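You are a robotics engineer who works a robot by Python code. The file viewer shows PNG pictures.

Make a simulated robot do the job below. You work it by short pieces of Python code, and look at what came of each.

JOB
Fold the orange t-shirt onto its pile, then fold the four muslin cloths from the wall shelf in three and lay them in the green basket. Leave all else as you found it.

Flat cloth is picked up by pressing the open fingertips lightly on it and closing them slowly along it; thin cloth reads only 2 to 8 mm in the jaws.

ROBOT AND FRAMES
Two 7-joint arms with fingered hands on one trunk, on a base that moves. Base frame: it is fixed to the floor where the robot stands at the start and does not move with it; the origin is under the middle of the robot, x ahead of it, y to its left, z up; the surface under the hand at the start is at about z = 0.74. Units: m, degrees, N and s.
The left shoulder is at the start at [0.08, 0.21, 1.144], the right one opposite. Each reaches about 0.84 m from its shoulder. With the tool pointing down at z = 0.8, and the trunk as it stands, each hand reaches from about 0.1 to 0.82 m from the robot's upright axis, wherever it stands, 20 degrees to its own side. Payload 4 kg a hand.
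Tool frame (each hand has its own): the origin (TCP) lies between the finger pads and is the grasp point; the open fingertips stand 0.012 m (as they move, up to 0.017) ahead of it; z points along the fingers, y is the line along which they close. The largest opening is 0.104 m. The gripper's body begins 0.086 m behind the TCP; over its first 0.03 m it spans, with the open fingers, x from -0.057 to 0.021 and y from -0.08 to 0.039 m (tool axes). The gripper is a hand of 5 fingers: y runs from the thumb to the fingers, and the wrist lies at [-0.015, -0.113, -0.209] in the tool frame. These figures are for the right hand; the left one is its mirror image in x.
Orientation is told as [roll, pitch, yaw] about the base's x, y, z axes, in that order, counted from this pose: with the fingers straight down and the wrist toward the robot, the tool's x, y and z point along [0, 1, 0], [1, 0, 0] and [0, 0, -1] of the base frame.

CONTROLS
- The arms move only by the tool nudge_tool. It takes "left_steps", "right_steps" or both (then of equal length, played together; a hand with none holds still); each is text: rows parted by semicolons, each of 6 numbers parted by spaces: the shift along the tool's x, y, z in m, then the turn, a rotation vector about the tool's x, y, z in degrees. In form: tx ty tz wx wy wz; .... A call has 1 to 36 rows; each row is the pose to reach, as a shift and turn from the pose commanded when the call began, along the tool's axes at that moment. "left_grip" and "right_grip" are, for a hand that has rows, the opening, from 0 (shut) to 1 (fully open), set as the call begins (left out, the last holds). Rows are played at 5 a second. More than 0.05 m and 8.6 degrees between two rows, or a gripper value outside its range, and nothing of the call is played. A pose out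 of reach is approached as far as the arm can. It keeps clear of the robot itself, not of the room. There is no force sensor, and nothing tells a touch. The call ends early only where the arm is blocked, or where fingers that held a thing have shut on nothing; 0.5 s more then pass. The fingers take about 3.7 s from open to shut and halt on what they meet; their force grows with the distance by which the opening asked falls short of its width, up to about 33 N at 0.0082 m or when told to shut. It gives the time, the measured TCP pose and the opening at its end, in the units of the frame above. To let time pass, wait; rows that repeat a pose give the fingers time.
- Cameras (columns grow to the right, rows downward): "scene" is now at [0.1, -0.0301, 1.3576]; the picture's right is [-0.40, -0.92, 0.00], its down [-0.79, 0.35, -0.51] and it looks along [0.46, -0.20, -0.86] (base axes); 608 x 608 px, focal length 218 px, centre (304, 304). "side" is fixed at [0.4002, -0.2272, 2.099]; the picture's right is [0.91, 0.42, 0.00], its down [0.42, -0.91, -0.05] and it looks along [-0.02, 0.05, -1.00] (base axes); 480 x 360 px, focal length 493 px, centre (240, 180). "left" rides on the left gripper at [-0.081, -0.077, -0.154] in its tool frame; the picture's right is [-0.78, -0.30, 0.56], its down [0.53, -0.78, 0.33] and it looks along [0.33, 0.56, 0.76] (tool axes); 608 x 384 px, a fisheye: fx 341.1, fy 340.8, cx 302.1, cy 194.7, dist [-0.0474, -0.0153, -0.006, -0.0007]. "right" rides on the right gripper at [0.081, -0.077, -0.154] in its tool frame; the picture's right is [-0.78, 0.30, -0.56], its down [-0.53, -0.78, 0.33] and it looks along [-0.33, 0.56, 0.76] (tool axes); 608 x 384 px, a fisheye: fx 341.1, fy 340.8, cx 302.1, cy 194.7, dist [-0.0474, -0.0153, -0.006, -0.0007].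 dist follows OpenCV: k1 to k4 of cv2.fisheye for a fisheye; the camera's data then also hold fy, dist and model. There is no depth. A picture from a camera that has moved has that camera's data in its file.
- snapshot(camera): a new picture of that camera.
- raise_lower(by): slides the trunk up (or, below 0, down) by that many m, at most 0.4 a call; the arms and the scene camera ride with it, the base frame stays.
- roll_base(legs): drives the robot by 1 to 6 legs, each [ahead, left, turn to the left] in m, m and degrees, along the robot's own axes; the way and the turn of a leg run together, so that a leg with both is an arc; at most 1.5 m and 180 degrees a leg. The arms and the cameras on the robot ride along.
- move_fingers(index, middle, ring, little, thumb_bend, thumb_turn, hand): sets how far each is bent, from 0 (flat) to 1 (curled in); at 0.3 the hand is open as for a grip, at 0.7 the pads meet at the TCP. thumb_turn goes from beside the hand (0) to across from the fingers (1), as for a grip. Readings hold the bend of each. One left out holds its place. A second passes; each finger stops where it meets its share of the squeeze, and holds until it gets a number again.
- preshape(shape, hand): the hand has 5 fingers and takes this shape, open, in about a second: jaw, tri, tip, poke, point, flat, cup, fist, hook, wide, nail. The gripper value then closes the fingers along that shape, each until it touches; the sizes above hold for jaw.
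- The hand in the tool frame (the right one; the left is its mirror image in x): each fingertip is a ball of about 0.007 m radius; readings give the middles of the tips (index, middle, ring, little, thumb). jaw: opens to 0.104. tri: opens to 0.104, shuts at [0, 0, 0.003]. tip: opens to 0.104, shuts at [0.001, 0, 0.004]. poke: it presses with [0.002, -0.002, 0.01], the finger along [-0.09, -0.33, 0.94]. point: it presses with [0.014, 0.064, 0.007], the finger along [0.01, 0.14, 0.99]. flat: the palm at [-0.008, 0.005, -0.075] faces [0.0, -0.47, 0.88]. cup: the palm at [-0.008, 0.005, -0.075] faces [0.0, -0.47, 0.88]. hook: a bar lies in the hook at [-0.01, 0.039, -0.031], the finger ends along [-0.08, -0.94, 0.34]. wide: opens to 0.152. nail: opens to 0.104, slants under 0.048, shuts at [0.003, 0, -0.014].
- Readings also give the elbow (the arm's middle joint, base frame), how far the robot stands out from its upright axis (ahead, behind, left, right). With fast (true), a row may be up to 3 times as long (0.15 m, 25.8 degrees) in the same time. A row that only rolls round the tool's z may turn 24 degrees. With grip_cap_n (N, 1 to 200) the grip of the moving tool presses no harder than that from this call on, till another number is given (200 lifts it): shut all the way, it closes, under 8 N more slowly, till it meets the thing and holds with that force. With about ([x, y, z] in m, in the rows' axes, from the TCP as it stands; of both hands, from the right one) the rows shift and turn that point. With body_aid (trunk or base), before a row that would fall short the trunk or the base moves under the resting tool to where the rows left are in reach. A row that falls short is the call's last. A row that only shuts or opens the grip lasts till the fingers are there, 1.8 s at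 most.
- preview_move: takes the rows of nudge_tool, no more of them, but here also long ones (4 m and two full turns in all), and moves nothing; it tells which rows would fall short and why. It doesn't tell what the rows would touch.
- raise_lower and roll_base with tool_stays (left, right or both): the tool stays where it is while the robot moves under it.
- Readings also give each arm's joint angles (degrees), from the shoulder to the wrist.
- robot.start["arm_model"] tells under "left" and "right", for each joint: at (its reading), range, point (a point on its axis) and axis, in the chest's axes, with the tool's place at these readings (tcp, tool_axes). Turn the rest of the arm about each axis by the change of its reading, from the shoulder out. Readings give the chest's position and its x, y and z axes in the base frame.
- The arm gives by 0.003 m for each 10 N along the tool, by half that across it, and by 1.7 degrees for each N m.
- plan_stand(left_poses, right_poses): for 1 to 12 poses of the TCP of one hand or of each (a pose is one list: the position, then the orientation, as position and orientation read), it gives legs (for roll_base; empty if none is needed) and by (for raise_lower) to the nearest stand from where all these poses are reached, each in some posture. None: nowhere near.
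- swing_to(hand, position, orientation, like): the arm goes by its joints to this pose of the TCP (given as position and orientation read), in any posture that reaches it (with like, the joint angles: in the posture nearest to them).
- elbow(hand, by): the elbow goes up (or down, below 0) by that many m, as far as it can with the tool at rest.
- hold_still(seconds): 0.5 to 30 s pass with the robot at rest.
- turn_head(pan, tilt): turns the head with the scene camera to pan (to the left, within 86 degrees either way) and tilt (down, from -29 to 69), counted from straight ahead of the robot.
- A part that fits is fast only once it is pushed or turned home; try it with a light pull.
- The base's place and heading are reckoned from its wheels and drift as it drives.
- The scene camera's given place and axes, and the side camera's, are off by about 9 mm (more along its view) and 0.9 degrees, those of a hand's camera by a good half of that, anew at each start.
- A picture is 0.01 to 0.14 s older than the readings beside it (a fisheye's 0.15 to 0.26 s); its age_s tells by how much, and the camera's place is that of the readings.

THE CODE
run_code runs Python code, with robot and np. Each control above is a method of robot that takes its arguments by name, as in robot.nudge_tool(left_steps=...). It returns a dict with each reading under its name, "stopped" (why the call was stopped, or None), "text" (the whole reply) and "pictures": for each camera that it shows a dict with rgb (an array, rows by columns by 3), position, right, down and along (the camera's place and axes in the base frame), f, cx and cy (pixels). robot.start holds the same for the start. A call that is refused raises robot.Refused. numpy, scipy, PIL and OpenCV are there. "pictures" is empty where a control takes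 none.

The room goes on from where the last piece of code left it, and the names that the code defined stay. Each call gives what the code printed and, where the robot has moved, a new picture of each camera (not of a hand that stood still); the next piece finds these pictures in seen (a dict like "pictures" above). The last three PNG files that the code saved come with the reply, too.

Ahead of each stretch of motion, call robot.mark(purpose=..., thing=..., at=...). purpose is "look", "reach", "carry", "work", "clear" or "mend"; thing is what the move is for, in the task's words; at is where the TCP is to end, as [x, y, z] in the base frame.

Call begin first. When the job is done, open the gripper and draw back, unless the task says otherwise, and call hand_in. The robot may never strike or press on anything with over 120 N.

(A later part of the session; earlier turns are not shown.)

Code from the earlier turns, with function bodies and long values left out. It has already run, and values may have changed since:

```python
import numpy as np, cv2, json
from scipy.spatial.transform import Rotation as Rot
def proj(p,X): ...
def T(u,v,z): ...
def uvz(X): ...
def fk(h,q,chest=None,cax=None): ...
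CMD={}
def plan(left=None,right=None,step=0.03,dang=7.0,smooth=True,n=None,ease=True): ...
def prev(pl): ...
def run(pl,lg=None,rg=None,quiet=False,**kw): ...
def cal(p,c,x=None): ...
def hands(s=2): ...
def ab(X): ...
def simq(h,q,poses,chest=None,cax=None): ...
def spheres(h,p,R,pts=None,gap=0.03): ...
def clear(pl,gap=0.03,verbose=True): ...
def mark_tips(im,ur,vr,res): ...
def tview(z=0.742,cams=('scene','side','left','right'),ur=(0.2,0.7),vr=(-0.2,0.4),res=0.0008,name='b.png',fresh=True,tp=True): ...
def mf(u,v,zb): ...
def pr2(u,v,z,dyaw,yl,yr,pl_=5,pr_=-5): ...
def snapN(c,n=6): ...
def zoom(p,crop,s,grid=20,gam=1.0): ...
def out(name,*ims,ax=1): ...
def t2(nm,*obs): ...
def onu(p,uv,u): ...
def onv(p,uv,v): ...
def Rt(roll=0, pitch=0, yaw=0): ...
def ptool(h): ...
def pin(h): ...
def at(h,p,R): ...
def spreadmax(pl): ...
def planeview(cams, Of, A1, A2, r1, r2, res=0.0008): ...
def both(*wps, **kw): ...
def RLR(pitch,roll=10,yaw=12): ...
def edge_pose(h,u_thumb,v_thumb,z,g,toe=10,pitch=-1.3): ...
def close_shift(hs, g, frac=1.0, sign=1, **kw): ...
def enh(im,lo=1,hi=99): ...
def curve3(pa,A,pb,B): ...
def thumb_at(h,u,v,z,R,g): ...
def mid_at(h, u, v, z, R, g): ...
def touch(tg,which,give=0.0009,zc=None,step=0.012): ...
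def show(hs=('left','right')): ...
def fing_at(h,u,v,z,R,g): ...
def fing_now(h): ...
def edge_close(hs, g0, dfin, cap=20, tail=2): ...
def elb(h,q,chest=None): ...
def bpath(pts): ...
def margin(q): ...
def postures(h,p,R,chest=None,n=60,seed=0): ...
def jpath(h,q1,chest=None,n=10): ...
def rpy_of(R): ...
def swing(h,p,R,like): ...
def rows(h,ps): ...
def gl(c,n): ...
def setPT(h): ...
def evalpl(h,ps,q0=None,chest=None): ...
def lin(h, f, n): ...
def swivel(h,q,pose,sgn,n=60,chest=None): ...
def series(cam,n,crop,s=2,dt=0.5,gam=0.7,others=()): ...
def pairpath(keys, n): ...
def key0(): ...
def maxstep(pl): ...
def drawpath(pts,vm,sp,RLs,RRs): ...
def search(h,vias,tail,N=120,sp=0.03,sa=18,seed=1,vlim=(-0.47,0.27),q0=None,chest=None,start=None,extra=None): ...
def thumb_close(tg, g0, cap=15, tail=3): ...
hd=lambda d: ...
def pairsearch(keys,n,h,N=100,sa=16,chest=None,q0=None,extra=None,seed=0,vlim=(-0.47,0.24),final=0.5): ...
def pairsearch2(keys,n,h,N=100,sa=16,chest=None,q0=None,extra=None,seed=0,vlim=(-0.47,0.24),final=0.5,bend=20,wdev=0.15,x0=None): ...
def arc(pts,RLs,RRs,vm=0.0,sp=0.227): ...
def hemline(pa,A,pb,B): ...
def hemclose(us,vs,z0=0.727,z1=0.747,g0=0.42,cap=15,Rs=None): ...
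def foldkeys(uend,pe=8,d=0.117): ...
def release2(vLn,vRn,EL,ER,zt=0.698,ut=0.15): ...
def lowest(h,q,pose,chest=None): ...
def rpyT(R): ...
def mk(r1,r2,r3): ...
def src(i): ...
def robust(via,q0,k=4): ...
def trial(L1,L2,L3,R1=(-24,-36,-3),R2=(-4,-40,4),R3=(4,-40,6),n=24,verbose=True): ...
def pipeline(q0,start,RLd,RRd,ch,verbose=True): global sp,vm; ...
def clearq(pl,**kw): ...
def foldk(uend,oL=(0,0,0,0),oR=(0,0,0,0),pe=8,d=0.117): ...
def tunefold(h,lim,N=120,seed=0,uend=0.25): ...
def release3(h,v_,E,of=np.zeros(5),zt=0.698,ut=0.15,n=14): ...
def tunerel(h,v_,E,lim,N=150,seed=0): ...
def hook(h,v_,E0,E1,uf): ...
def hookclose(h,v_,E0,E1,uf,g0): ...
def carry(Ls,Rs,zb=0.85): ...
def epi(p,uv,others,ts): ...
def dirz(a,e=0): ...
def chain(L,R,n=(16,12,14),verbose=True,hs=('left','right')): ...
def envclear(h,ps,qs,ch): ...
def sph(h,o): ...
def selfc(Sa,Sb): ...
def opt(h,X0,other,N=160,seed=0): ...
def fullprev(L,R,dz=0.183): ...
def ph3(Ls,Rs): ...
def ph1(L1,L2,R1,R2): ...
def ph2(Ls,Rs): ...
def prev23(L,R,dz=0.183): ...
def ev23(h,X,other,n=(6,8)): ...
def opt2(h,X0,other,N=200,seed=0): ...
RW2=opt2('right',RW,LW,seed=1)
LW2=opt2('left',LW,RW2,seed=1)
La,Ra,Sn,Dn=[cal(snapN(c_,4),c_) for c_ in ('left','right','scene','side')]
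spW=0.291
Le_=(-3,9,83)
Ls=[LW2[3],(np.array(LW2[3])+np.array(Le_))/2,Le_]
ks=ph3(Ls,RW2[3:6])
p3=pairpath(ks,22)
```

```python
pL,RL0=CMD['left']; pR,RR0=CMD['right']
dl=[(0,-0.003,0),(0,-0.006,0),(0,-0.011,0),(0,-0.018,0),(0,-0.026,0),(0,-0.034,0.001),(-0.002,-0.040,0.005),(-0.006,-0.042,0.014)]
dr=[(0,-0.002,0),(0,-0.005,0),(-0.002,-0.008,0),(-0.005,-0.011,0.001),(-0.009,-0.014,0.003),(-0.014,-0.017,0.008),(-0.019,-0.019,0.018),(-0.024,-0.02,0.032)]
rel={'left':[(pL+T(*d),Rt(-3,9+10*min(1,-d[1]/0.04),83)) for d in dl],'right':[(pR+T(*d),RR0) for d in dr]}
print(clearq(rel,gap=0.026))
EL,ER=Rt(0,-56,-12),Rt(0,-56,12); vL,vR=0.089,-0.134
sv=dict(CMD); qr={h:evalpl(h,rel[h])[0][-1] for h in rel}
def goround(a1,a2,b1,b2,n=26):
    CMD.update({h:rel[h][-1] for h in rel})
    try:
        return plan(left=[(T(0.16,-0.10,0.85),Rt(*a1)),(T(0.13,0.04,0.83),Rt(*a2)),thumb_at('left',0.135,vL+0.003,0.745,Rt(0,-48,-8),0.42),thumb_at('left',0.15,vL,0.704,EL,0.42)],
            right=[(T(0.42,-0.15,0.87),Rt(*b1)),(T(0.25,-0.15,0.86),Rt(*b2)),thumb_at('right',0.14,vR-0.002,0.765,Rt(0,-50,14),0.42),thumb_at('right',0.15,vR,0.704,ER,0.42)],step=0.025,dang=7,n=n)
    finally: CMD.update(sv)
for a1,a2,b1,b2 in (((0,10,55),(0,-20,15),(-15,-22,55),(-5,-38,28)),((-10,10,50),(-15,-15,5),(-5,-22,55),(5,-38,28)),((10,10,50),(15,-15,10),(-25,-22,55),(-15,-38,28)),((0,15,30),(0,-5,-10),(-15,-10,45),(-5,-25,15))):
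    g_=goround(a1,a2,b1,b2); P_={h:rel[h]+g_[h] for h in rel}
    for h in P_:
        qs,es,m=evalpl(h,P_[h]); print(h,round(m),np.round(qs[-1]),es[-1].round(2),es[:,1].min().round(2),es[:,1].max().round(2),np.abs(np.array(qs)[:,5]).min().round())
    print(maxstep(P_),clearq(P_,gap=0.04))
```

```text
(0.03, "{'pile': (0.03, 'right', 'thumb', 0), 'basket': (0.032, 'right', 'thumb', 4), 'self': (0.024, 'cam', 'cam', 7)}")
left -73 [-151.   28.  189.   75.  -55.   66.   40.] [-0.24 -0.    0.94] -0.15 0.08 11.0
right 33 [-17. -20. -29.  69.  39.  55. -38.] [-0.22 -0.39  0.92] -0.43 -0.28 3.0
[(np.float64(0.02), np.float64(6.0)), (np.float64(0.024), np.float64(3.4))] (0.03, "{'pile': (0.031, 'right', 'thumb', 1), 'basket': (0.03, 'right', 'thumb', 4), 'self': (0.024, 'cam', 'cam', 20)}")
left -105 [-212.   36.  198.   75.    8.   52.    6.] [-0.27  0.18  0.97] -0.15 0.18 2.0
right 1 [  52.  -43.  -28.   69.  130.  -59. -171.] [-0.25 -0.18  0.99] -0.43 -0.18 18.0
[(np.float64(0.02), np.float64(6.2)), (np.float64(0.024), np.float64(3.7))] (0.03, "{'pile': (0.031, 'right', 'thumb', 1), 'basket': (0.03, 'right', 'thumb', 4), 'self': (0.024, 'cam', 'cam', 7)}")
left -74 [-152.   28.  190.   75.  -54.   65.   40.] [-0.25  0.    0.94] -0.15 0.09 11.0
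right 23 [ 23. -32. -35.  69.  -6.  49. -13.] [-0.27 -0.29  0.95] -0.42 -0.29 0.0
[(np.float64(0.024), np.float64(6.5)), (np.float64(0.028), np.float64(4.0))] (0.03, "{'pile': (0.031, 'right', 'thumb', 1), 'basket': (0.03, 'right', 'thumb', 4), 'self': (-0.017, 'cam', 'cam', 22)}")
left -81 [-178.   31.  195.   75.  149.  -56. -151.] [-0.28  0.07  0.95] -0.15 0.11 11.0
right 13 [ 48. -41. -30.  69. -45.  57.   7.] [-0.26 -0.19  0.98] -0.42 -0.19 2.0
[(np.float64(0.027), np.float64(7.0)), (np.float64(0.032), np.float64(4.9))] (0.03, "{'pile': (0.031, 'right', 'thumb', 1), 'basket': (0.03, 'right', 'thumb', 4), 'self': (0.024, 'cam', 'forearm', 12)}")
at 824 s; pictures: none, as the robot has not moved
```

```python
tL=thumb_at('left',0.16,vL,0.704,EL,0.42); tR=thumb_at('right',0.16,vR,0.704,ER,0.42)
def fam(h,pose,seed,k=4,n=24):
    q=simq(h,seed,[pose]*12)[-1]; o=[]
    for sg in (-1,1):
        sw=swivel(h,q,pose,sg,n)[::k]; o=(sw[::-1] if sg<0 else o+sw)
    for q in o: print(h,np.round(q),elb(h,q).round(2),round(margin(q)))
fam('left',tL,[-30,-10,10,70,0,40,0]); fam('right',tR,[30,-10,-10,70,0,40,0])
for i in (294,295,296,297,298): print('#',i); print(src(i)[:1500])
```

```text
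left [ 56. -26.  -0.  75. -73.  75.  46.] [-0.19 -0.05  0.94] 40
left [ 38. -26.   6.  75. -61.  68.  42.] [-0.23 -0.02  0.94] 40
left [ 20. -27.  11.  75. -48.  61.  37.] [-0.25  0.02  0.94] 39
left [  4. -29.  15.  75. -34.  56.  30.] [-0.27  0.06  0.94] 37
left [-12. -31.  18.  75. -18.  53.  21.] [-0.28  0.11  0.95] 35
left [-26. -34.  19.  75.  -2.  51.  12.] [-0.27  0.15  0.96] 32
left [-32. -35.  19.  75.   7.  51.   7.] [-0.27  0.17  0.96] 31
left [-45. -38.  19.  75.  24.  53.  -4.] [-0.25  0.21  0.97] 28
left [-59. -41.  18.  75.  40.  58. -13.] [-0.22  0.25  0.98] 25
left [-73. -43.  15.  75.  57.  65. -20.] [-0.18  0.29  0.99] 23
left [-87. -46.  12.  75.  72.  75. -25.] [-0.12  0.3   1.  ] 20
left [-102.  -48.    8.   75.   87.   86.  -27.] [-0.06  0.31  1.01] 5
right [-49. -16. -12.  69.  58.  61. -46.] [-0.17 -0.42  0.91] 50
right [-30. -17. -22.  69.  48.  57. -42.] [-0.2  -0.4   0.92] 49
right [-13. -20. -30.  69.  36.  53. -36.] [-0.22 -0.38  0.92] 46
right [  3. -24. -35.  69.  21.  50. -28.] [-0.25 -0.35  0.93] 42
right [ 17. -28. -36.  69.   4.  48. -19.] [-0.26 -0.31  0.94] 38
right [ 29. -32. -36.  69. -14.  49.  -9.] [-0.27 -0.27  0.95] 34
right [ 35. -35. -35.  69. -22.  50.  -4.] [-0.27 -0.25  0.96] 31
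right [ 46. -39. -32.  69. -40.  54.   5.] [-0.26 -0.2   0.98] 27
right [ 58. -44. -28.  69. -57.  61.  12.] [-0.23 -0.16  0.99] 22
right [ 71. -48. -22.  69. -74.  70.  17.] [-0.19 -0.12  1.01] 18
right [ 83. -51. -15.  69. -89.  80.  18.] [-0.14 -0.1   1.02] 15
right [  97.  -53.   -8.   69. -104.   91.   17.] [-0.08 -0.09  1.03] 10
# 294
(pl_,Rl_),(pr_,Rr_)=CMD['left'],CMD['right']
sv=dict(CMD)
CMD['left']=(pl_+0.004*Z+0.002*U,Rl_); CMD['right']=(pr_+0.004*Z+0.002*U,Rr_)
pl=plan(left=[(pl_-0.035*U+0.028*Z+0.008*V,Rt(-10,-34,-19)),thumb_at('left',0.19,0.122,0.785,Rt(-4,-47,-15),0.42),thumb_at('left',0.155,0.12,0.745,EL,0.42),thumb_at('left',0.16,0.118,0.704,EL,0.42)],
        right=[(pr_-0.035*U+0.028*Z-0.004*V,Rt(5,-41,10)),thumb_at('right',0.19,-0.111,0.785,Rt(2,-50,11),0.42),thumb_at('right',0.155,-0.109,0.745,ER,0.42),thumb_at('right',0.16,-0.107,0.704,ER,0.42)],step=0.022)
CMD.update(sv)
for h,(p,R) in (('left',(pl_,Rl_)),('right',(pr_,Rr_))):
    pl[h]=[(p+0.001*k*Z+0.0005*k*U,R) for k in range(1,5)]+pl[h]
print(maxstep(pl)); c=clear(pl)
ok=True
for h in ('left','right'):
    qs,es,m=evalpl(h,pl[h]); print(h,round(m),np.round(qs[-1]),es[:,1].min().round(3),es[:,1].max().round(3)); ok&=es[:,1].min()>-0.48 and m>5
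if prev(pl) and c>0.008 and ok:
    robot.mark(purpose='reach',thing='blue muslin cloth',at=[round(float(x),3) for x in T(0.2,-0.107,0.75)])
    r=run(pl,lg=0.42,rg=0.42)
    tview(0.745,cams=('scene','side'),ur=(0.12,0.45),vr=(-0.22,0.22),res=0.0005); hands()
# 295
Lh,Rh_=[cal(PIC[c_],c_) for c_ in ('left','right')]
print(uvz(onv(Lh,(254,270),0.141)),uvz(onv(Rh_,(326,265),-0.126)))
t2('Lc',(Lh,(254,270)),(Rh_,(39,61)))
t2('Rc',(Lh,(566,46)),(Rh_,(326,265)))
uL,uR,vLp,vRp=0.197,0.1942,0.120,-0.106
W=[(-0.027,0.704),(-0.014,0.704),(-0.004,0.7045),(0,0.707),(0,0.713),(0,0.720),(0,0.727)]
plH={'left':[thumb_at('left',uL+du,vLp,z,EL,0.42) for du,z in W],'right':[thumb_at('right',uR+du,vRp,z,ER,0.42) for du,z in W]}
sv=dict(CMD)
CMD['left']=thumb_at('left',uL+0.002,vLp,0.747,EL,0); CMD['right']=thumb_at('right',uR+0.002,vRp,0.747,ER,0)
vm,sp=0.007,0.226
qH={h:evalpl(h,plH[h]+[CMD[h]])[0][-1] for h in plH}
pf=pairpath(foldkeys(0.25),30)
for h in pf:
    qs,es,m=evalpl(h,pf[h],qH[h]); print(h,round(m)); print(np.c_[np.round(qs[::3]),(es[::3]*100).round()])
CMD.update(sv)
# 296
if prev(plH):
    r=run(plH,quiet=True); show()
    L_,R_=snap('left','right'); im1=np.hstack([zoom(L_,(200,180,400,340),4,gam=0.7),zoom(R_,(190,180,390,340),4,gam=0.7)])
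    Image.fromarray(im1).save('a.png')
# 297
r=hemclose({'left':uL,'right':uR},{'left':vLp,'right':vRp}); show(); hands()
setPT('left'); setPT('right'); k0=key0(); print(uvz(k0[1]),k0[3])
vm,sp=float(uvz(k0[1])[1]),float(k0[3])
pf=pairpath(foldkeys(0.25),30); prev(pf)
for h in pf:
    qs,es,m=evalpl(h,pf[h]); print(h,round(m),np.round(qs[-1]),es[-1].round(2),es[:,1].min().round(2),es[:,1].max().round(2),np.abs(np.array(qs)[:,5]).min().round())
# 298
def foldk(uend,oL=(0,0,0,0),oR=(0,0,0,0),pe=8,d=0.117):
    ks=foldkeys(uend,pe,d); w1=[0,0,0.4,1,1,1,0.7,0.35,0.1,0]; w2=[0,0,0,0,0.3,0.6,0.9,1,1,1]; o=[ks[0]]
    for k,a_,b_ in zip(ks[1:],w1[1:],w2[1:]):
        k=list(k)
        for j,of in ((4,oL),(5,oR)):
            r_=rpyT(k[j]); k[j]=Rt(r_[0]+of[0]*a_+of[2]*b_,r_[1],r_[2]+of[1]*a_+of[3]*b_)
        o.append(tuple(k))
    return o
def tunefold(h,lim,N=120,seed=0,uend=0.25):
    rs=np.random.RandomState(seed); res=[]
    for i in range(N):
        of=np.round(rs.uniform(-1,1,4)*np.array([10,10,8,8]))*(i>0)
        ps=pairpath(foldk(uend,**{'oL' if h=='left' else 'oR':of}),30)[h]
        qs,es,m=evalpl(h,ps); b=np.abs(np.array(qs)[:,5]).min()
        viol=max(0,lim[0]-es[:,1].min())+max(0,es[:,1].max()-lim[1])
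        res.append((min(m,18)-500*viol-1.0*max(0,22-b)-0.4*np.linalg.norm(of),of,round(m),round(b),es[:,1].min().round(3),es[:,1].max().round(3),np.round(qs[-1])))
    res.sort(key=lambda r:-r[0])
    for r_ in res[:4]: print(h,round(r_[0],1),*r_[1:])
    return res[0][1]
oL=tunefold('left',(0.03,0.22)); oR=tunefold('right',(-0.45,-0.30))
at 824 s; pictures: none, as the robot has not moved
```

```python
upL=plan(left=None,right=None) if False else None
CMD.update({h:rel[h][-1] for h in rel})
try:
    up=plan(left=[(T(0.165,-0.125,0.835),Rt(0,14,68))],right=[(T(0.42,-0.14,0.86),Rt(-17,-20,60))],step=0.02,n=4,ease=False)
finally: CMD.update(sv)
q1={h:evalpl(h,rel[h]+up[h])[0][-1] for h in rel}; print(q1)
eL=thumb_at('left',0.125,vL,0.715,EL,0.42); eR=thumb_at('right',0.125,vR,0.715,ER,0.42)
for h,e_,seed in (('left',eL,[-12,-31,18,75,-18,53,21]),('left',eL,[4,-29,15,75,-34,56,30]),('right',eR,[-13,-20,-30,69,36,53,-36])):
    qe=simq(h,seed,[e_]*10)[-1]; print(h,np.round(qe))
    Q=[q1[h]+(qe-q1[h])*t for t in np.linspace(0,1,21)[1:]]
    ps=[fk(h,q)[:2] for q in Q]; qs=simq(h,q1[h],ps)
    for q,p,q2 in list(zip(Q,ps,qs))[1::2]: print('  ',uvz(p[0]).round(3),rpyT(p[1]),elb(h,q).round(2),'| sim',np.round(q2),elb(h,q2).round(2))
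```

```text
{'left': array([-98.412,  47.562,  80.38 ,  96.703, -70.584, -96.133,  74.739]), 'right': array([ 22.052,  36.712, -53.301,  76.249,  47.801, -42.155, -40.4  ])}
left [-10. -38.  16.  78. -17.  55.  20.]
   [ 0.26  -0.089  0.838] [-11.2   3.6  57. ] [-0.13 -0.11  0.96] | sim [-90.  41.  76.  95. -67. -80.  69.] [-0.13 -0.11  0.97]
   [ 0.333 -0.053  0.847] [-16.6  -8.9  47.3] [-0.1  -0.07  0.93] | sim [-83.  34.  72.  93. -62. -63.  62.] [-0.11 -0.09  0.94]
   [ 0.381 -0.019  0.852] [-16.9 -21.1  37.3] [-0.09 -0.03  0.92] | sim [-77.  26.  70.  91. -57. -47.  55.] [-0.1  -0.05  0.92]
   [0.405 0.009 0.846] [-13.3 -31.   25.8] [-0.1   0.02  0.9 ] | sim [-72.  18.  68.  89. -49. -32.  47.] [-0.1  -0.01  0.91]
   [0.405 0.033 0.829] [ -7.3 -37.8  13.1] [-0.11  0.06  0.9 ] | sim [-69.   7.  65.  88. -41. -19.  41.] [-0.11  0.04  0.9 ]
   [0.383 0.054 0.802] [ -1.2 -41.8   0.9] [-0.14  0.09  0.9 ] | sim [-66.  -6.  60.  86. -51.  -7.  58.] [-0.14  0.11  0.9 ]
   [0.341 0.071 0.774] [  2.8 -44.4  -8.8] [-0.18  0.11  0.91] | sim [ -9. -10.  14.  84. -59.  14.  57.] [-0.18  0.08  0.9 ]
   [0.282 0.083 0.75 ] [  4.2 -47.1 -14.5] [-0.22  0.12  0.92] | sim [ -3. -17.  15.  82. -51.  30.  46.] [-0.21  0.08  0.92]
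   [0.213 0.088 0.738] [  3.1 -50.9 -15.7] [-0.26  0.12  0.94] | sim [  2. -26.  16.  80. -44.  45.  39.] [-0.25  0.07  0.94]
   [0.139 0.086 0.741] [  0. -56. -12.] [-0.3   0.11  0.97] | sim [  8. -35.  15.  78. -36.  60.  32.] [-0.29  0.05  0.96]
left [  5. -35.  15.  78. -33.  59.  30.]
   [ 0.267 -0.076  0.842] [-11.6   2.3  59.4] [-0.12 -0.11  0.96] | sim [-89.  41.  75.  95. -68. -79.  70.] [-0.12 -0.11  0.97]
   [ 0.343 -0.023  0.857] [-17.2 -11.3  51.8] [-0.1  -0.07  0.94] | sim [-80.  34.  72.  93. -65. -63.  64.] [-0.1  -0.09  0.94]
   [0.393 0.024 0.867] [-17.5 -24.5  43.4] [-0.08 -0.03  0.92] | sim [-72.  27.  69.  91. -62. -46.  59.] [-0.09 -0.05  0.93]
   [0.416 0.064 0.865] [-13.  -35.1  32.3] [-0.09  0.01  0.9 ] | sim [-65.  19.  67.  89. -56. -30.  52.] [-0.09 -0.01  0.91]
   [0.416 0.096 0.848] [ -5.3 -41.9  18.7] [-0.11  0.05  0.9 ] | sim [-61.   9.  65.  88. -49. -16.  45.] [-0.1   0.03  0.9 ]
   [0.392 0.118 0.819] [  2.6 -45.    4.9] [-0.14  0.08  0.9 ] | sim [-54.  -3.  58.  86. -58.  -4.  59.] [-0.14  0.09  0.9 ]
   [0.346 0.13  0.785] [  7.4 -46.   -6.2] [-0.18  0.1   0.9 ] | sim [ -4.  -9.  17.  84. -59.  15.  54.] [-0.17  0.08  0.9 ]
   [0.284 0.129 0.755] [  8.3 -47.4 -13.1] [-0.22  0.1   0.92] | sim [ -0. -17.  19.  82. -53.  31.  46.] [-0.21  0.07  0.91]
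   [0.211 0.114 0.739] [  5.6 -50.5 -15.2] [-0.26  0.08  0.94] | sim [  4. -25.  18.  80. -46.  46.  39.] [-0.25  0.06  0.93]
   [0.139 0.086 0.741] [  0. -56. -12.] [-0.3   0.06  0.96] | sim [  9. -34.  15.  78. -38.  60.  33.] [-0.29  0.04  0.96]
right [-14. -25. -31.  73.  35.  55. -38.]
   [ 0.411 -0.104  0.85 ] [-15.2 -27.5  57.1] [ 0.02 -0.4   0.93] | sim [ 19.  31. -53.  76.  47. -32. -39.] [ 0.02 -0.41  0.93]
   [ 0.397 -0.077  0.839] [-12.8 -33.9  53.1] [-0.01 -0.39  0.92] | sim [ 17.  25. -52.  76.  45. -22. -38.] [-0.   -0.39  0.92]
   [ 0.378 -0.057  0.827] [ -9.9 -39.4  47.9] [-0.03 -0.37  0.91] | sim [ 14.  19. -51.  75.  42. -12. -36.] [-0.03 -0.38  0.91]
   [ 0.356 -0.046  0.813] [ -6.5 -43.7  41.8] [-0.06 -0.36  0.9 ] | sim [  9.  12. -46.  75.  37.  -3. -34.] [-0.06 -0.37  0.9 ]
   [ 0.329 -0.043  0.799] [ -3.2 -47.   35.3] [-0.1  -0.36  0.9 ] | sim [ -0.   5. -37.  75.  37.   6. -35.] [-0.1  -0.36  0.9 ]
   [ 0.297 -0.047  0.783] [ -0.3 -49.4  28.8] [-0.13 -0.36  0.9 ] | sim [ -5.  -0. -35.  74.  40.  16. -39.] [-0.13 -0.36  0.9 ]
   [ 0.262 -0.059  0.769] [  1.7 -51.3  22.9] [-0.16 -0.36  0.9 ] | sim [ -5.  -7. -36.  74.  40.  26. -39.] [-0.16 -0.36  0.9 ]
   [ 0.224 -0.077  0.756] [  2.5 -52.8  17.9] [-0.19 -0.36  0.91] | sim [ -6. -13. -35.  74.  37.  36. -38.] [-0.19 -0.36  0.91]
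   [ 0.182 -0.101  0.746] [  1.9 -54.3  14.2] [-0.22 -0.37  0.92] | sim [ -8. -20. -34.  73.  34.  45. -37.] [-0.22 -0.37  0.92]
   [ 0.139 -0.131  0.741] [ -0. -56.  12.] [-0.25 -0.39  0.93] | sim [-10. -26. -32.  73.  31.  54. -36.] [-0.26 -0.38  0.94]
at 824 s; pictures: none, as the robot has not moved
```

```python
def round1(h,X,n):
    v_,E=(vL,EL) if h=='left' else (vR,ER)
    s=CMD[h]; CMD[h]=rel[h][-1]
    try:
        W=[(T(*x[:3]),Rt(*x[3:])) for x in X]+[thumb_at(h,0.148,v_,0.765,Rt(0,-52,-11 if h=='left' else 13),0.42),thumb_at(h,0.152,v_,0.704,E,0.42)]
        return plan(**{h:W},step=0.022,dang=6,n=n)[h]
    finally: CMD[h]=s
def evr(h,X,n=20):
    ps=round1(h,X,n); qs,es,m=evalpl(h,ps,qr[h]); Q=np.array([qr[h]]+list(qs))
    S=[spheres(h,p,Rq,fk(h,q)[2],0.04) for (p,Rq),q in zip(ps,qs)]
    return ps,Q,es,m,S
def optr(h,X0,So,N=260,seed=0):
    rs=np.random.RandomState(seed); cur=np.array(X0,float); cb=-1e9
    for i in range(N):
        sc=1 if i<N*0.4 else 0.6 if i<N*0.75 else 0.3
        X=cur+rs.randn(*cur.shape)*np.array([0.025,0.025,0.015,10,10,10])*sc*(rs.rand(len(cur),1)<0.6)*(i>0); X[:,2]=np.clip(X[:,2],0.825,0.9)
        ps,Q,es,m,S=evr(h,X); dq=np.abs(np.diff(Q,axis=0)).max()
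        ln=sum(np.linalg.norm(a[0]-b[0]) for a,b in zip(ps[1:],ps[:-1])); an=sum(np.degrees(Rot.from_matrix(a[1].T@b[1]).magnitude()) for a,b in zip(ps[1:],ps[:-1]))
        ev=es[-1,1]; tv=0.12 if h=='left' else -0.38
        sc_=selfc(S,So) if So else (1,)
        c=min(m,20)-0.8*max(0,dq-14)-200*max(0,abs(ev-tv)-0.02)-600*max(0,-0.44-es[:,1].min())-600*max(0,es[:,1].max()-0.22)-40*ln-0.08*an-400*max(0,0.035-sc_[0])-(30 if Q[-1,5]<0 else 0)-0.1*max(0,abs(Q[-1,4])-50)
        if c>cb: cb=c; cur=X; info=(round(m),round(dq),round(ln,2),round(an),np.round(Q[-1]),es[-1].round(2),es[:,1].min().round(2),es[:,1].max().round(2),sc_)
    print(h,round(cb,1),np.round(cur,3).tolist(),info); return cur
XL=optr('left',[(0.23,-0.09,0.84,-10,0,58),(0.29,0.02,0.845,-10,-28,28),(0.23,0.08,0.83,0,-42,0)],None)
XR=optr('right',[(0.42,-0.135,0.85,-15,-22,58),(0.33,-0.13,0.85,-7,-36,40),(0.23,-0.135,0.835,-2,-45,24)],evr('left',XL)[4])
```

```text
left -95.1 [[0.227, -0.065, 0.839, -11.681, -5.035, 46.587], [0.272, 0.056, 0.825, -2.446, -25.096, 29.228], [0.216, 0.083, 0.825, 17.185, -49.441, -15.526]] (-42, 19, np.float64(0.42), 125, array([-148.,   27.,  188.,   75.,  -57.,   67.,   41.]), array([-0.24, -0.01,  0.94]), np.float64(-0.14), np.float64(0.04), (1,))
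right -7.1 [[0.431, -0.111, 0.853, -4.193, -44.309, 35.856], [0.317, -0.14, 0.826, -21.446, -39.137, 42.522], [0.176, -0.113, 0.825, -14.496, -44.522, 37.599]] (34, 12, np.float64(0.42), 79, array([-11., -21., -31.,  69.,  34.,  53., -36.]), array([-0.23, -0.38,  0.92]), np.float64(-0.41), np.float64(-0.35), (0.025, 'wrist', 'cam', 2))
at 824 s; pictures: none, as the robot has not moved
```

```python
XL=optr('left',[(0.29,-0.075,0.84,-13,-2,53),(0.39,0.02,0.84,-10,-35,20),(0.28,0.085,0.825,3,-46,-12)],None,N=420,seed=2)
ps,Q,es,m,S=evr('left',XL); print(np.c_[np.round(Q[1::2]),(es[::2]*100).round()])
```

```text
left -15.1 [[0.295, -0.107, 0.837, -8.115, 13.041, 47.541], [0.329, -0.058, 0.851, -18.618, -24.719, -9.636], [0.268, 0.082, 0.827, 8.313, -38.161, -14.931]] (19, 18, np.float64(0.49), 141, array([-20., -34.,  18.,  75.,  -8.,  52.,  15.]), array([-0.28,  0.13,  0.96]), np.float64(-0.15), np.float64(0.21), (1,))
[[-88.  50.  80.  84. -67. -88.  86. -12. -15. 100.]
 [-79.  49.  75.  85. -64. -83.  65.  -8. -15. 100.]
 [-77.  45.  73.  91. -54. -75.  44.  -8. -13.  98.]
 [-81.  33.  76.  99. -34. -64.  27. -10.  -9.  94.]
 [-84.  16.  78. 103.  -5. -53.   9. -12.  -1.  91.]
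 [-86.  -6.  76. 103.  25. -39.  -4. -13.  11.  90.]
 [-66. -28.  50. 108.   6. -20.  18. -18.  21.  94.]
 [-38. -33.  31. 106.  -8.  -0.  19. -25.  18.  96.]
 [-20. -44.  18. 100.  -8.  29.  17. -32.  15.  99.]
 [-19. -39.  17.  85.  -7.  45.  16. -30.  14.  98.]]
at 824 s; pictures: none, as the robot has not moved
```

```python
CMD.update({h:rel[h][-1] for h in rel})
try:
    gl=plan(left=[(T(*x[:3]),Rt(*x[3:])) for x in [(0.265,-0.10,0.837,-8,11,50),(0.315,-0.045,0.851,-18,-24,-5),(0.262,0.08,0.83,7,-38,-14)]],step=0.022,dang=6,n=21)['left']
    cand={}
    for nm,W in (('a',[(T(0.45,-0.16,0.87),Rt(-15,-25,55)),(T(0.43,-0.17,0.88),Rt(-8,-42,38))]),('b',[(T(0.45,-0.19,0.89),Rt(-15,-25,50)),(T(0.40,-0.20,0.88),Rt(-8,-42,36))]),('c',[(T(0.46,-0.2,0.90),Rt(-10,-25,45)),(T(0.38,-0.19,0.88),Rt(-5,-42,30))])):
        cand[nm]=plan(right=W,step=0.022,dang=6,n=21)['right']
finally: CMD.update(sv)
for nm in cand:
    P_={'left':rel['left']+gl,'right':rel['right']+cand[nm]}
    print(nm,maxstep(P_),clearq(P_,gap=0.026))
    for h in P_:
        qs,es,m=evalpl(h,P_[h]); print('  ',h,round(m),np.round(qs[-1]),es[-1].round(2),es[:,1].min().round(2),es[:,1].max().round(2))
```

```text
a [(np.float64(0.025), np.float64(7.6)), (np.float64(0.015), np.float64(2.4))] (0.03, "{'pile': (0.03, 'right', 'thumb', 0), 'basket': (0.032, 'right', 'thumb', 4), 'self': (0.024, 'cam', 'cam', 8)}")
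   left 3 [-49. -35.  35. 109. -40.  -8.  55.] [-0.24  0.21  0.96] -0.15 0.24
   right 37 [ 27.  21. -47.  81.  52. -20. -43.] [-0.03 -0.4   0.91] -0.43 -0.38
b [(np.float64(0.025), np.float64(7.6)), (np.float64(0.015), np.float64(2.6))] (0.03, "{'pile': (0.03, 'right', 'thumb', 0), 'basket': (0.032, 'right', 'thumb', 4), 'self': (0.023, 'cam', 'cam', 8)}")
   left 3 [-49. -35.  35. 109. -40.  -8.  55.] [-0.24  0.21  0.96] -0.15 0.24
   right 37 [ 38.  13. -51.  89.  53. -24. -49.] [-0.08 -0.39  0.9 ] -0.43 -0.38
c [(np.float64(0.025), np.float64(7.6)), (np.float64(0.015), np.float64(2.8))] (0.03, "{'pile': (0.03, 'right', 'thumb', 0), 'basket': (0.032, 'right', 'thumb', 4), 'self': (0.021, 'cam', 'cam', 9)}")
   left 3 [-49. -35.  35. 109. -40.  -8.  55.] [-0.24  0.21  0.96] -0.15 0.24
   right 37 [ 36.   7. -49.  94.  39. -23. -38.] [-0.1  -0.37  0.9 ] -0.44 -0.37
at 824 s; pictures: none, as the robot has not moved
```

```python
CMD.update({h:rel[h][-1] for h in rel})
try: gl=plan(left=[(T(*x[:3]),Rt(*x[3:])) for x in XL],step=0.022,dang=6,n=21)['left']
finally: CMD.update(sv)
P_={'left':rel['left']+gl,'right':rel['right']+cand['a']}
c,txt=clearq(P_,gap=0.026); print(maxstep(P_),txt)
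qs,es,m=evalpl('left',P_['left']); print(round(m),np.round(qs[-1]),es[-1].round(2),es[:,1].max().round(2))
if m>10 and max(x[1] for x in maxstep(P_))<8.5 and prev(P_):
    robot.mark(purpose='reach',thing='white muslin cloth',at=[round(float(x),3) for x in T(0.2,vL,0.75)])
    run(P_,lg=0.27,rg=0.27)
    tview(0.743,cams=('scene','side'),ur=(0.12,0.56),vr=(-0.22,0.2),res=0.0005)
```

```text
[(np.float64(0.028), np.float64(8.2)), (np.float64(0.015), np.float64(2.4))] {'pile': (0.03, 'right', 'thumb', 0), 'basket': (0.032, 'right', 'thumb', 4), 'self': (0.021, 'cam', 'hand', 12)}
15 [-43. -32.  34. 107. -10.  -6.  21.] [-0.24  0.19  0.95] 0.19
preview 29 rows: every row is in reach
t 832.1 stopped None chest z 1.1976
left pos [0.279 0.035 0.826] err mm [ 1.1 -0.6 -0.7] rpy [8.1, -38.1, -24.5] gap 0.0286 elbow uvz [-0.24   0.183  0.95 ] q [-42.3, -31.1, 33.4, 107.3, -6.6, -5.9, 17.2]
right pos [ 0.395 -0.239  0.88 ] err mm [-0.3  1.   0.2] rpy [-7.9, -41.6, 28.4] gap 0.0286 elbow uvz [-0.035 -0.4    0.912] q [27.1, 20.6, -47.0, 81.7, 51.3, -21.0, -42.8]
at 832 s; pictures: scene, right, left, side, b.png
```

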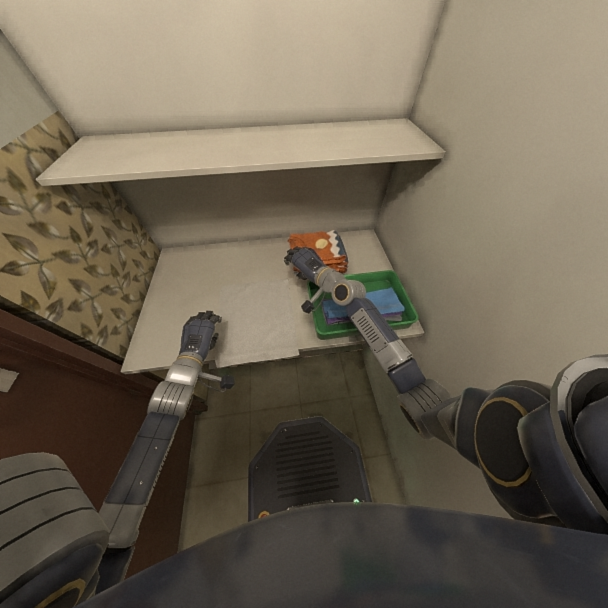

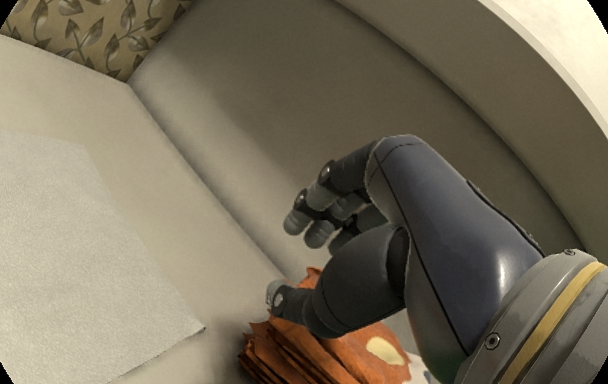

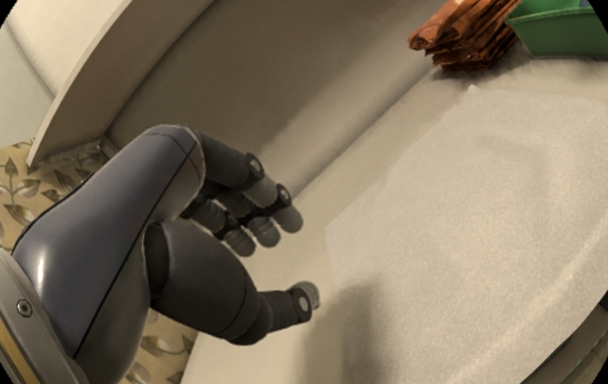

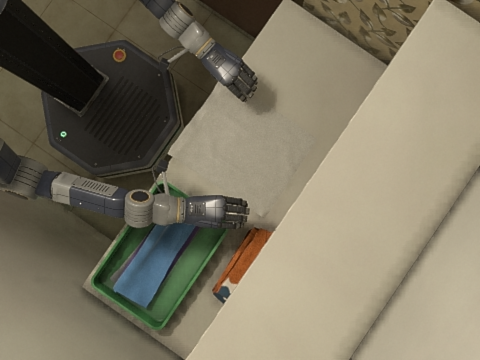

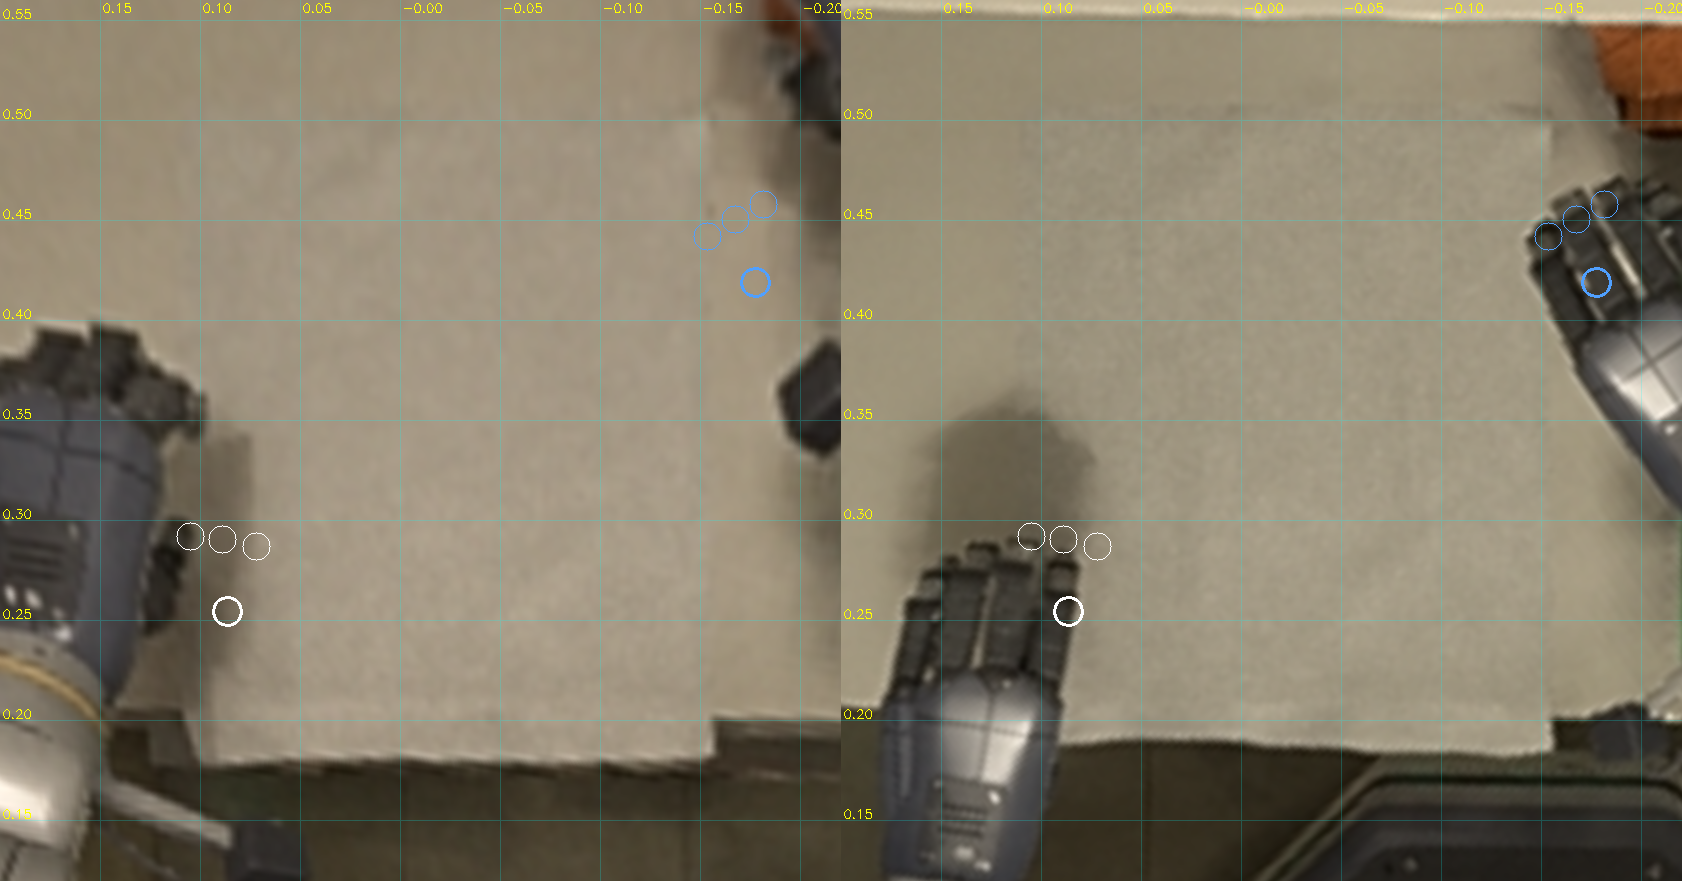

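```python
vL,vR=0.090,-0.137
best=None
rs=np.random.RandomState(0)
for i in range(40):
    o_=np.round(rs.randn(2,3)*7)*(i>0)
    pl=plan(left=[(T(0.225,0.088,0.818),Rt(4,-44,-14)),(T(0.18,0.09,0.805),Rt(2,-49,-13)),thumb_at('left',0.148,vL,0.755,Rt(0,-54,-12),0.42),thumb_at('left',0.156,vL,0.704,EL,0.42)],
        right=[(T(0.315,-0.145,0.84),Rt(*(np.array([-10,-42,34])+o_[0]))),(T(0.19,-0.135,0.815),Rt(*(np.array([-6,-47,24])+o_[1]))),thumb_at('right',0.148,vR,0.755,Rt(0,-54,14),0.42),thumb_at('right',0.154,vR,0.704,ER,0.42)],step=0.022,dang=6)
    qs,es,m=evalpl('right',pl['right']); dq=np.abs(np.diff(np.array(qs),axis=0)).max()
    c=-dq-300*max(0,abs(es[-1,1]+0.385)-0.015)-0.1*np.linalg.norm(o_)-600*max(0,-0.44-es[:,1].min())
    if best is None or c>best[0]: best=(c,pl,o_,dq)
pl=best[1]; print(best[2],best[3],maxstep(pl)); c=clear(pl,gap=0.044); ok=True
for h in pl:
    qs,es,m=evalpl(h,pl[h]); print(h,round(m),np.round(qs[-1]),es[-1].round(2),es[:,1].min().round(3),es[:,1].max().round(3)); ok&=es[:,1].min()>-0.46 and m>10
if prev(pl) and c>0.008 and ok:
    run(pl,lg=0.42,rg=0.42)
    tview(0.735,cams=('scene','side'),ur=(0.12,0.3),vr=(-0.22,0.2),res=0.0004); hands()
```

```text
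[[ -8.   5.  10.]
 [-14.   3.   5.]] 10.450603529790712 [(np.float64(0.018), np.float64(1.8)), (np.float64(0.025), np.float64(5.6))]
left end q [-24. -34.  19.  74.  -4.  52.  13.] joint margin 22 (j2,row 12)
right end q [-18. -20. -27.  69.  39.  54. -37.] joint margin 34 (j2,row 12)
{}
left 22 [-24. -34.  19.  74.  -4.  52.  13.] [-0.28  0.15  0.96] 0.146 0.184
right 34 [-18. -20. -27.  69.  39.  54. -37.] [-0.22 -0.39  0.92] -0.398 -0.303
preview 19 rows: every row is in reach
t 836.9 stopped None chest z 1.1969
left pos [0.182 0.056 0.73 ] err mm [ 0.5 -1.  -0.2] rpy [-0.3, -56.1, -21.4] gap 0.0428 elbow uvz [-0.277  0.144  0.958] q [-23.4, -33.8, 18.4, 74.6, -3.7, 51.6, 12.7]
right pos [ 0.141 -0.16   0.731] err mm [-1.8  0.2  1.2] rpy [0.2, -55.8, 2.4] gap 0.0436 elbow uvz [-0.23  -0.384  0.924] q [-14.9, -21.3, -28.1, 70.4, 35.5, 52.9, -35.8]
at 837 s; pictures: scene, right, left, side, b.png, a.png
```

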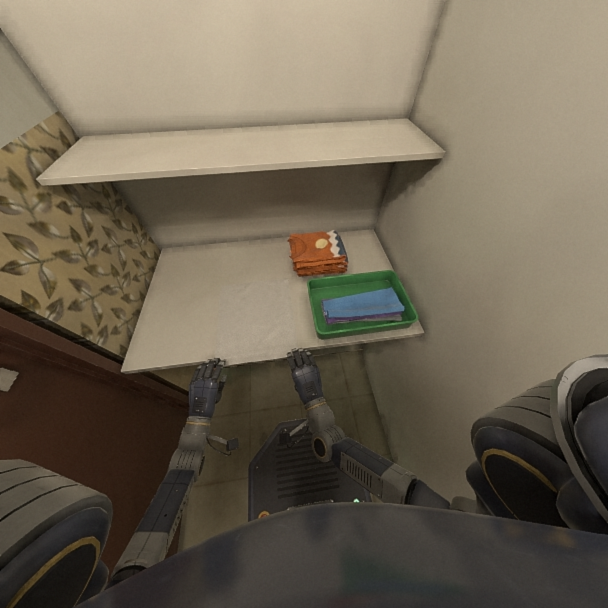

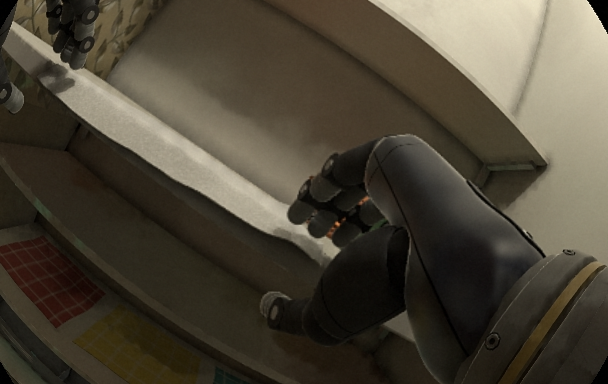

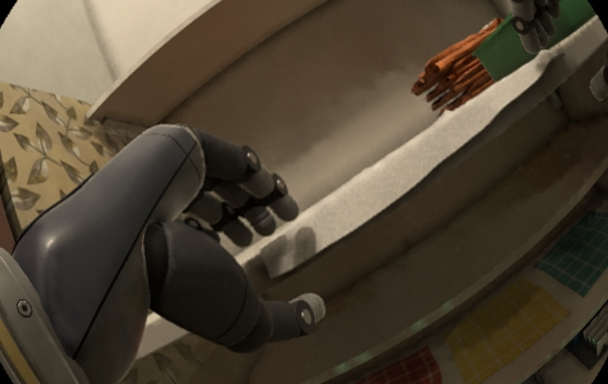

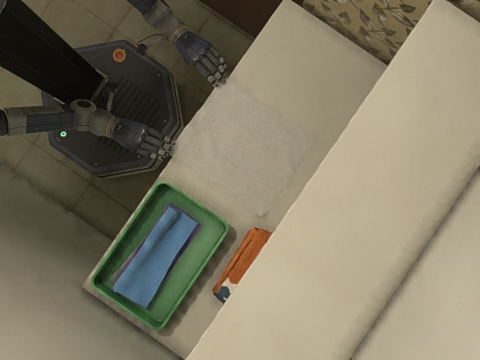

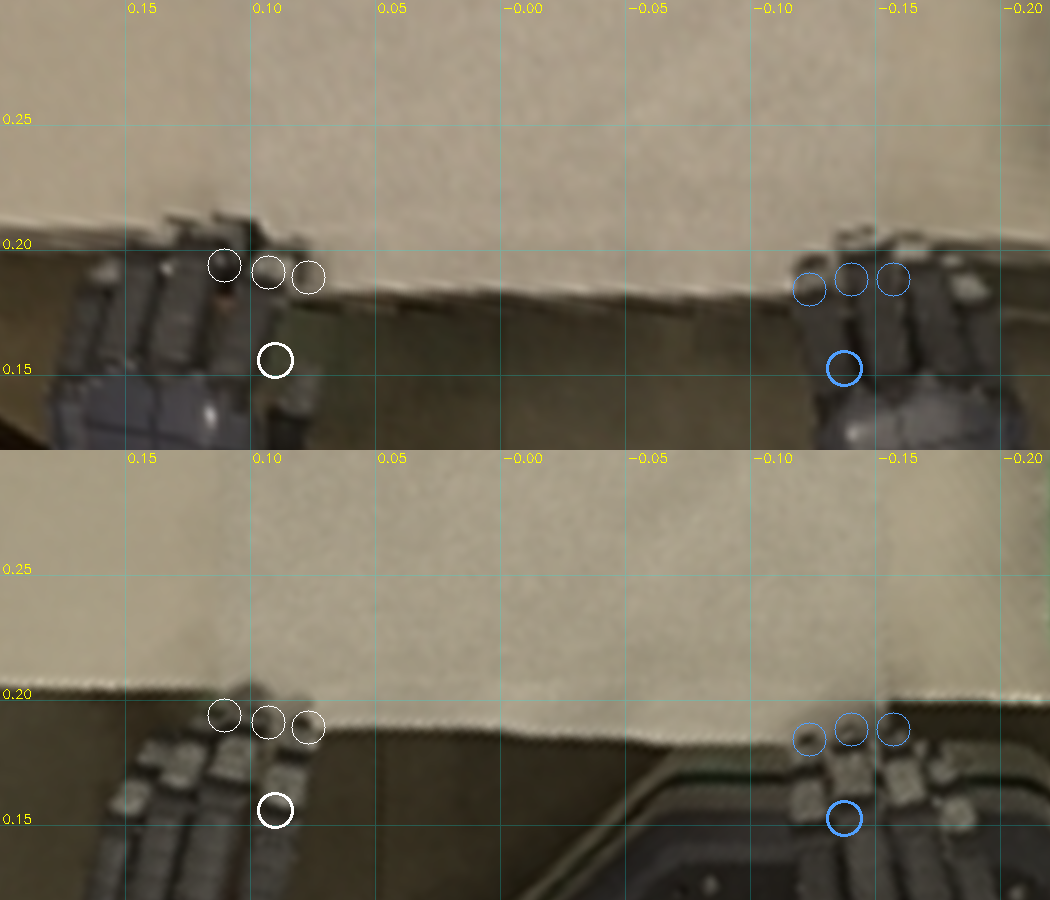

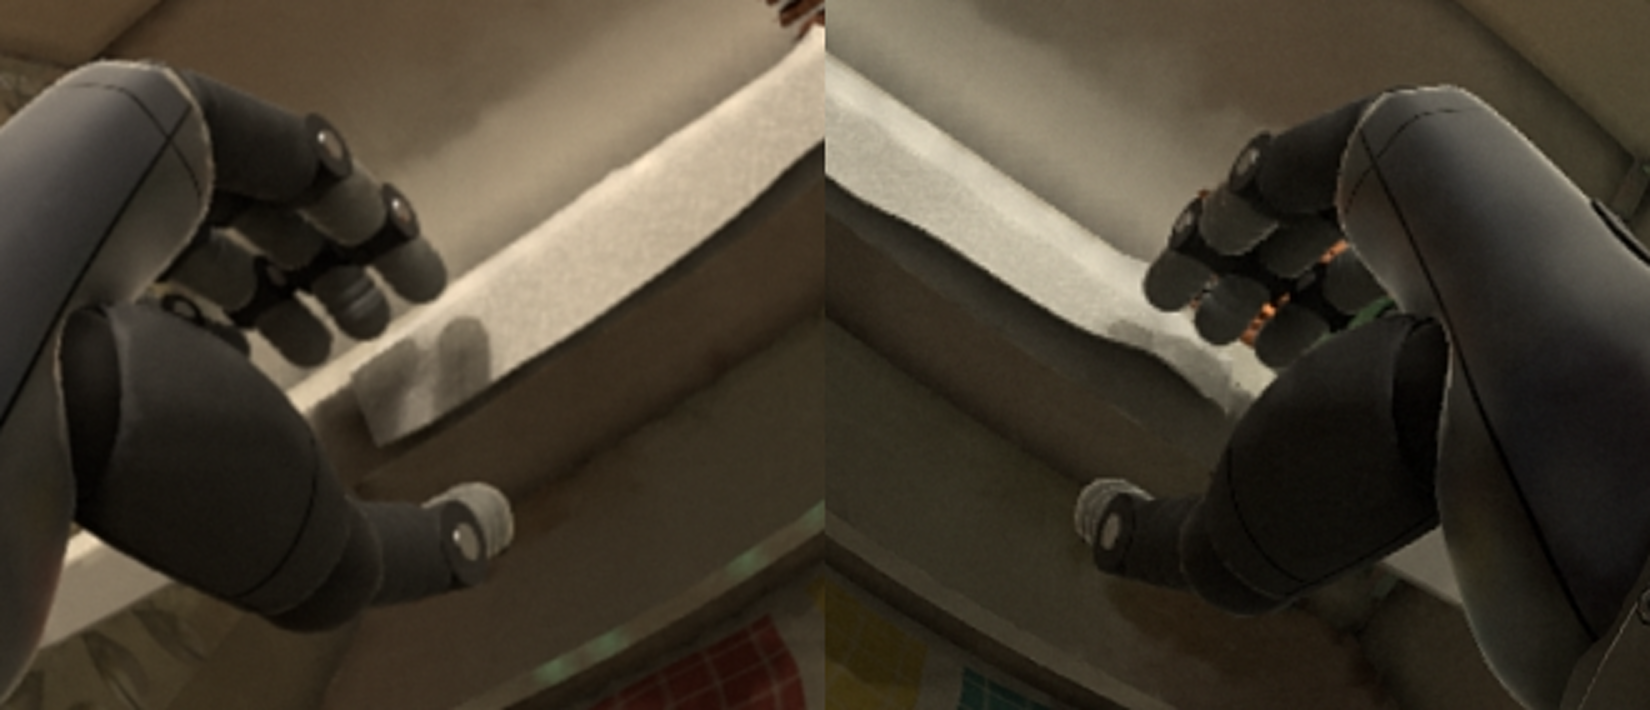

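```python
Lh,Rh_=[cal(snapN(c_,4),c_) for c_ in ('left','right')]
out('a.png',zoom(Lh,(240,220,340,300),8,gam=0.7,grid=10),zoom(Rh_,(10,40,110,120),8,gam=0.7,grid=10))
out('b.png',zoom(Lh,(505,30,605,110),8,gam=0.7,grid=10),zoom(Rh_,(260,210,360,290),8,gam=0.7,grid=10))
t2('Lc',(Lh,(271,278)),(Rh_,(44,84)))
print(uvz(onv(Lh,(271,278),0.108)),uvz(onv(Rh_,(322,268),-0.156)))
```

```text
Lc [0.218 0.117 0.721] [2.6 2.6]
[0.192 0.108 0.727] [ 0.174 -0.156  0.731]
at 837 s; pictures: a.png, b.png
```

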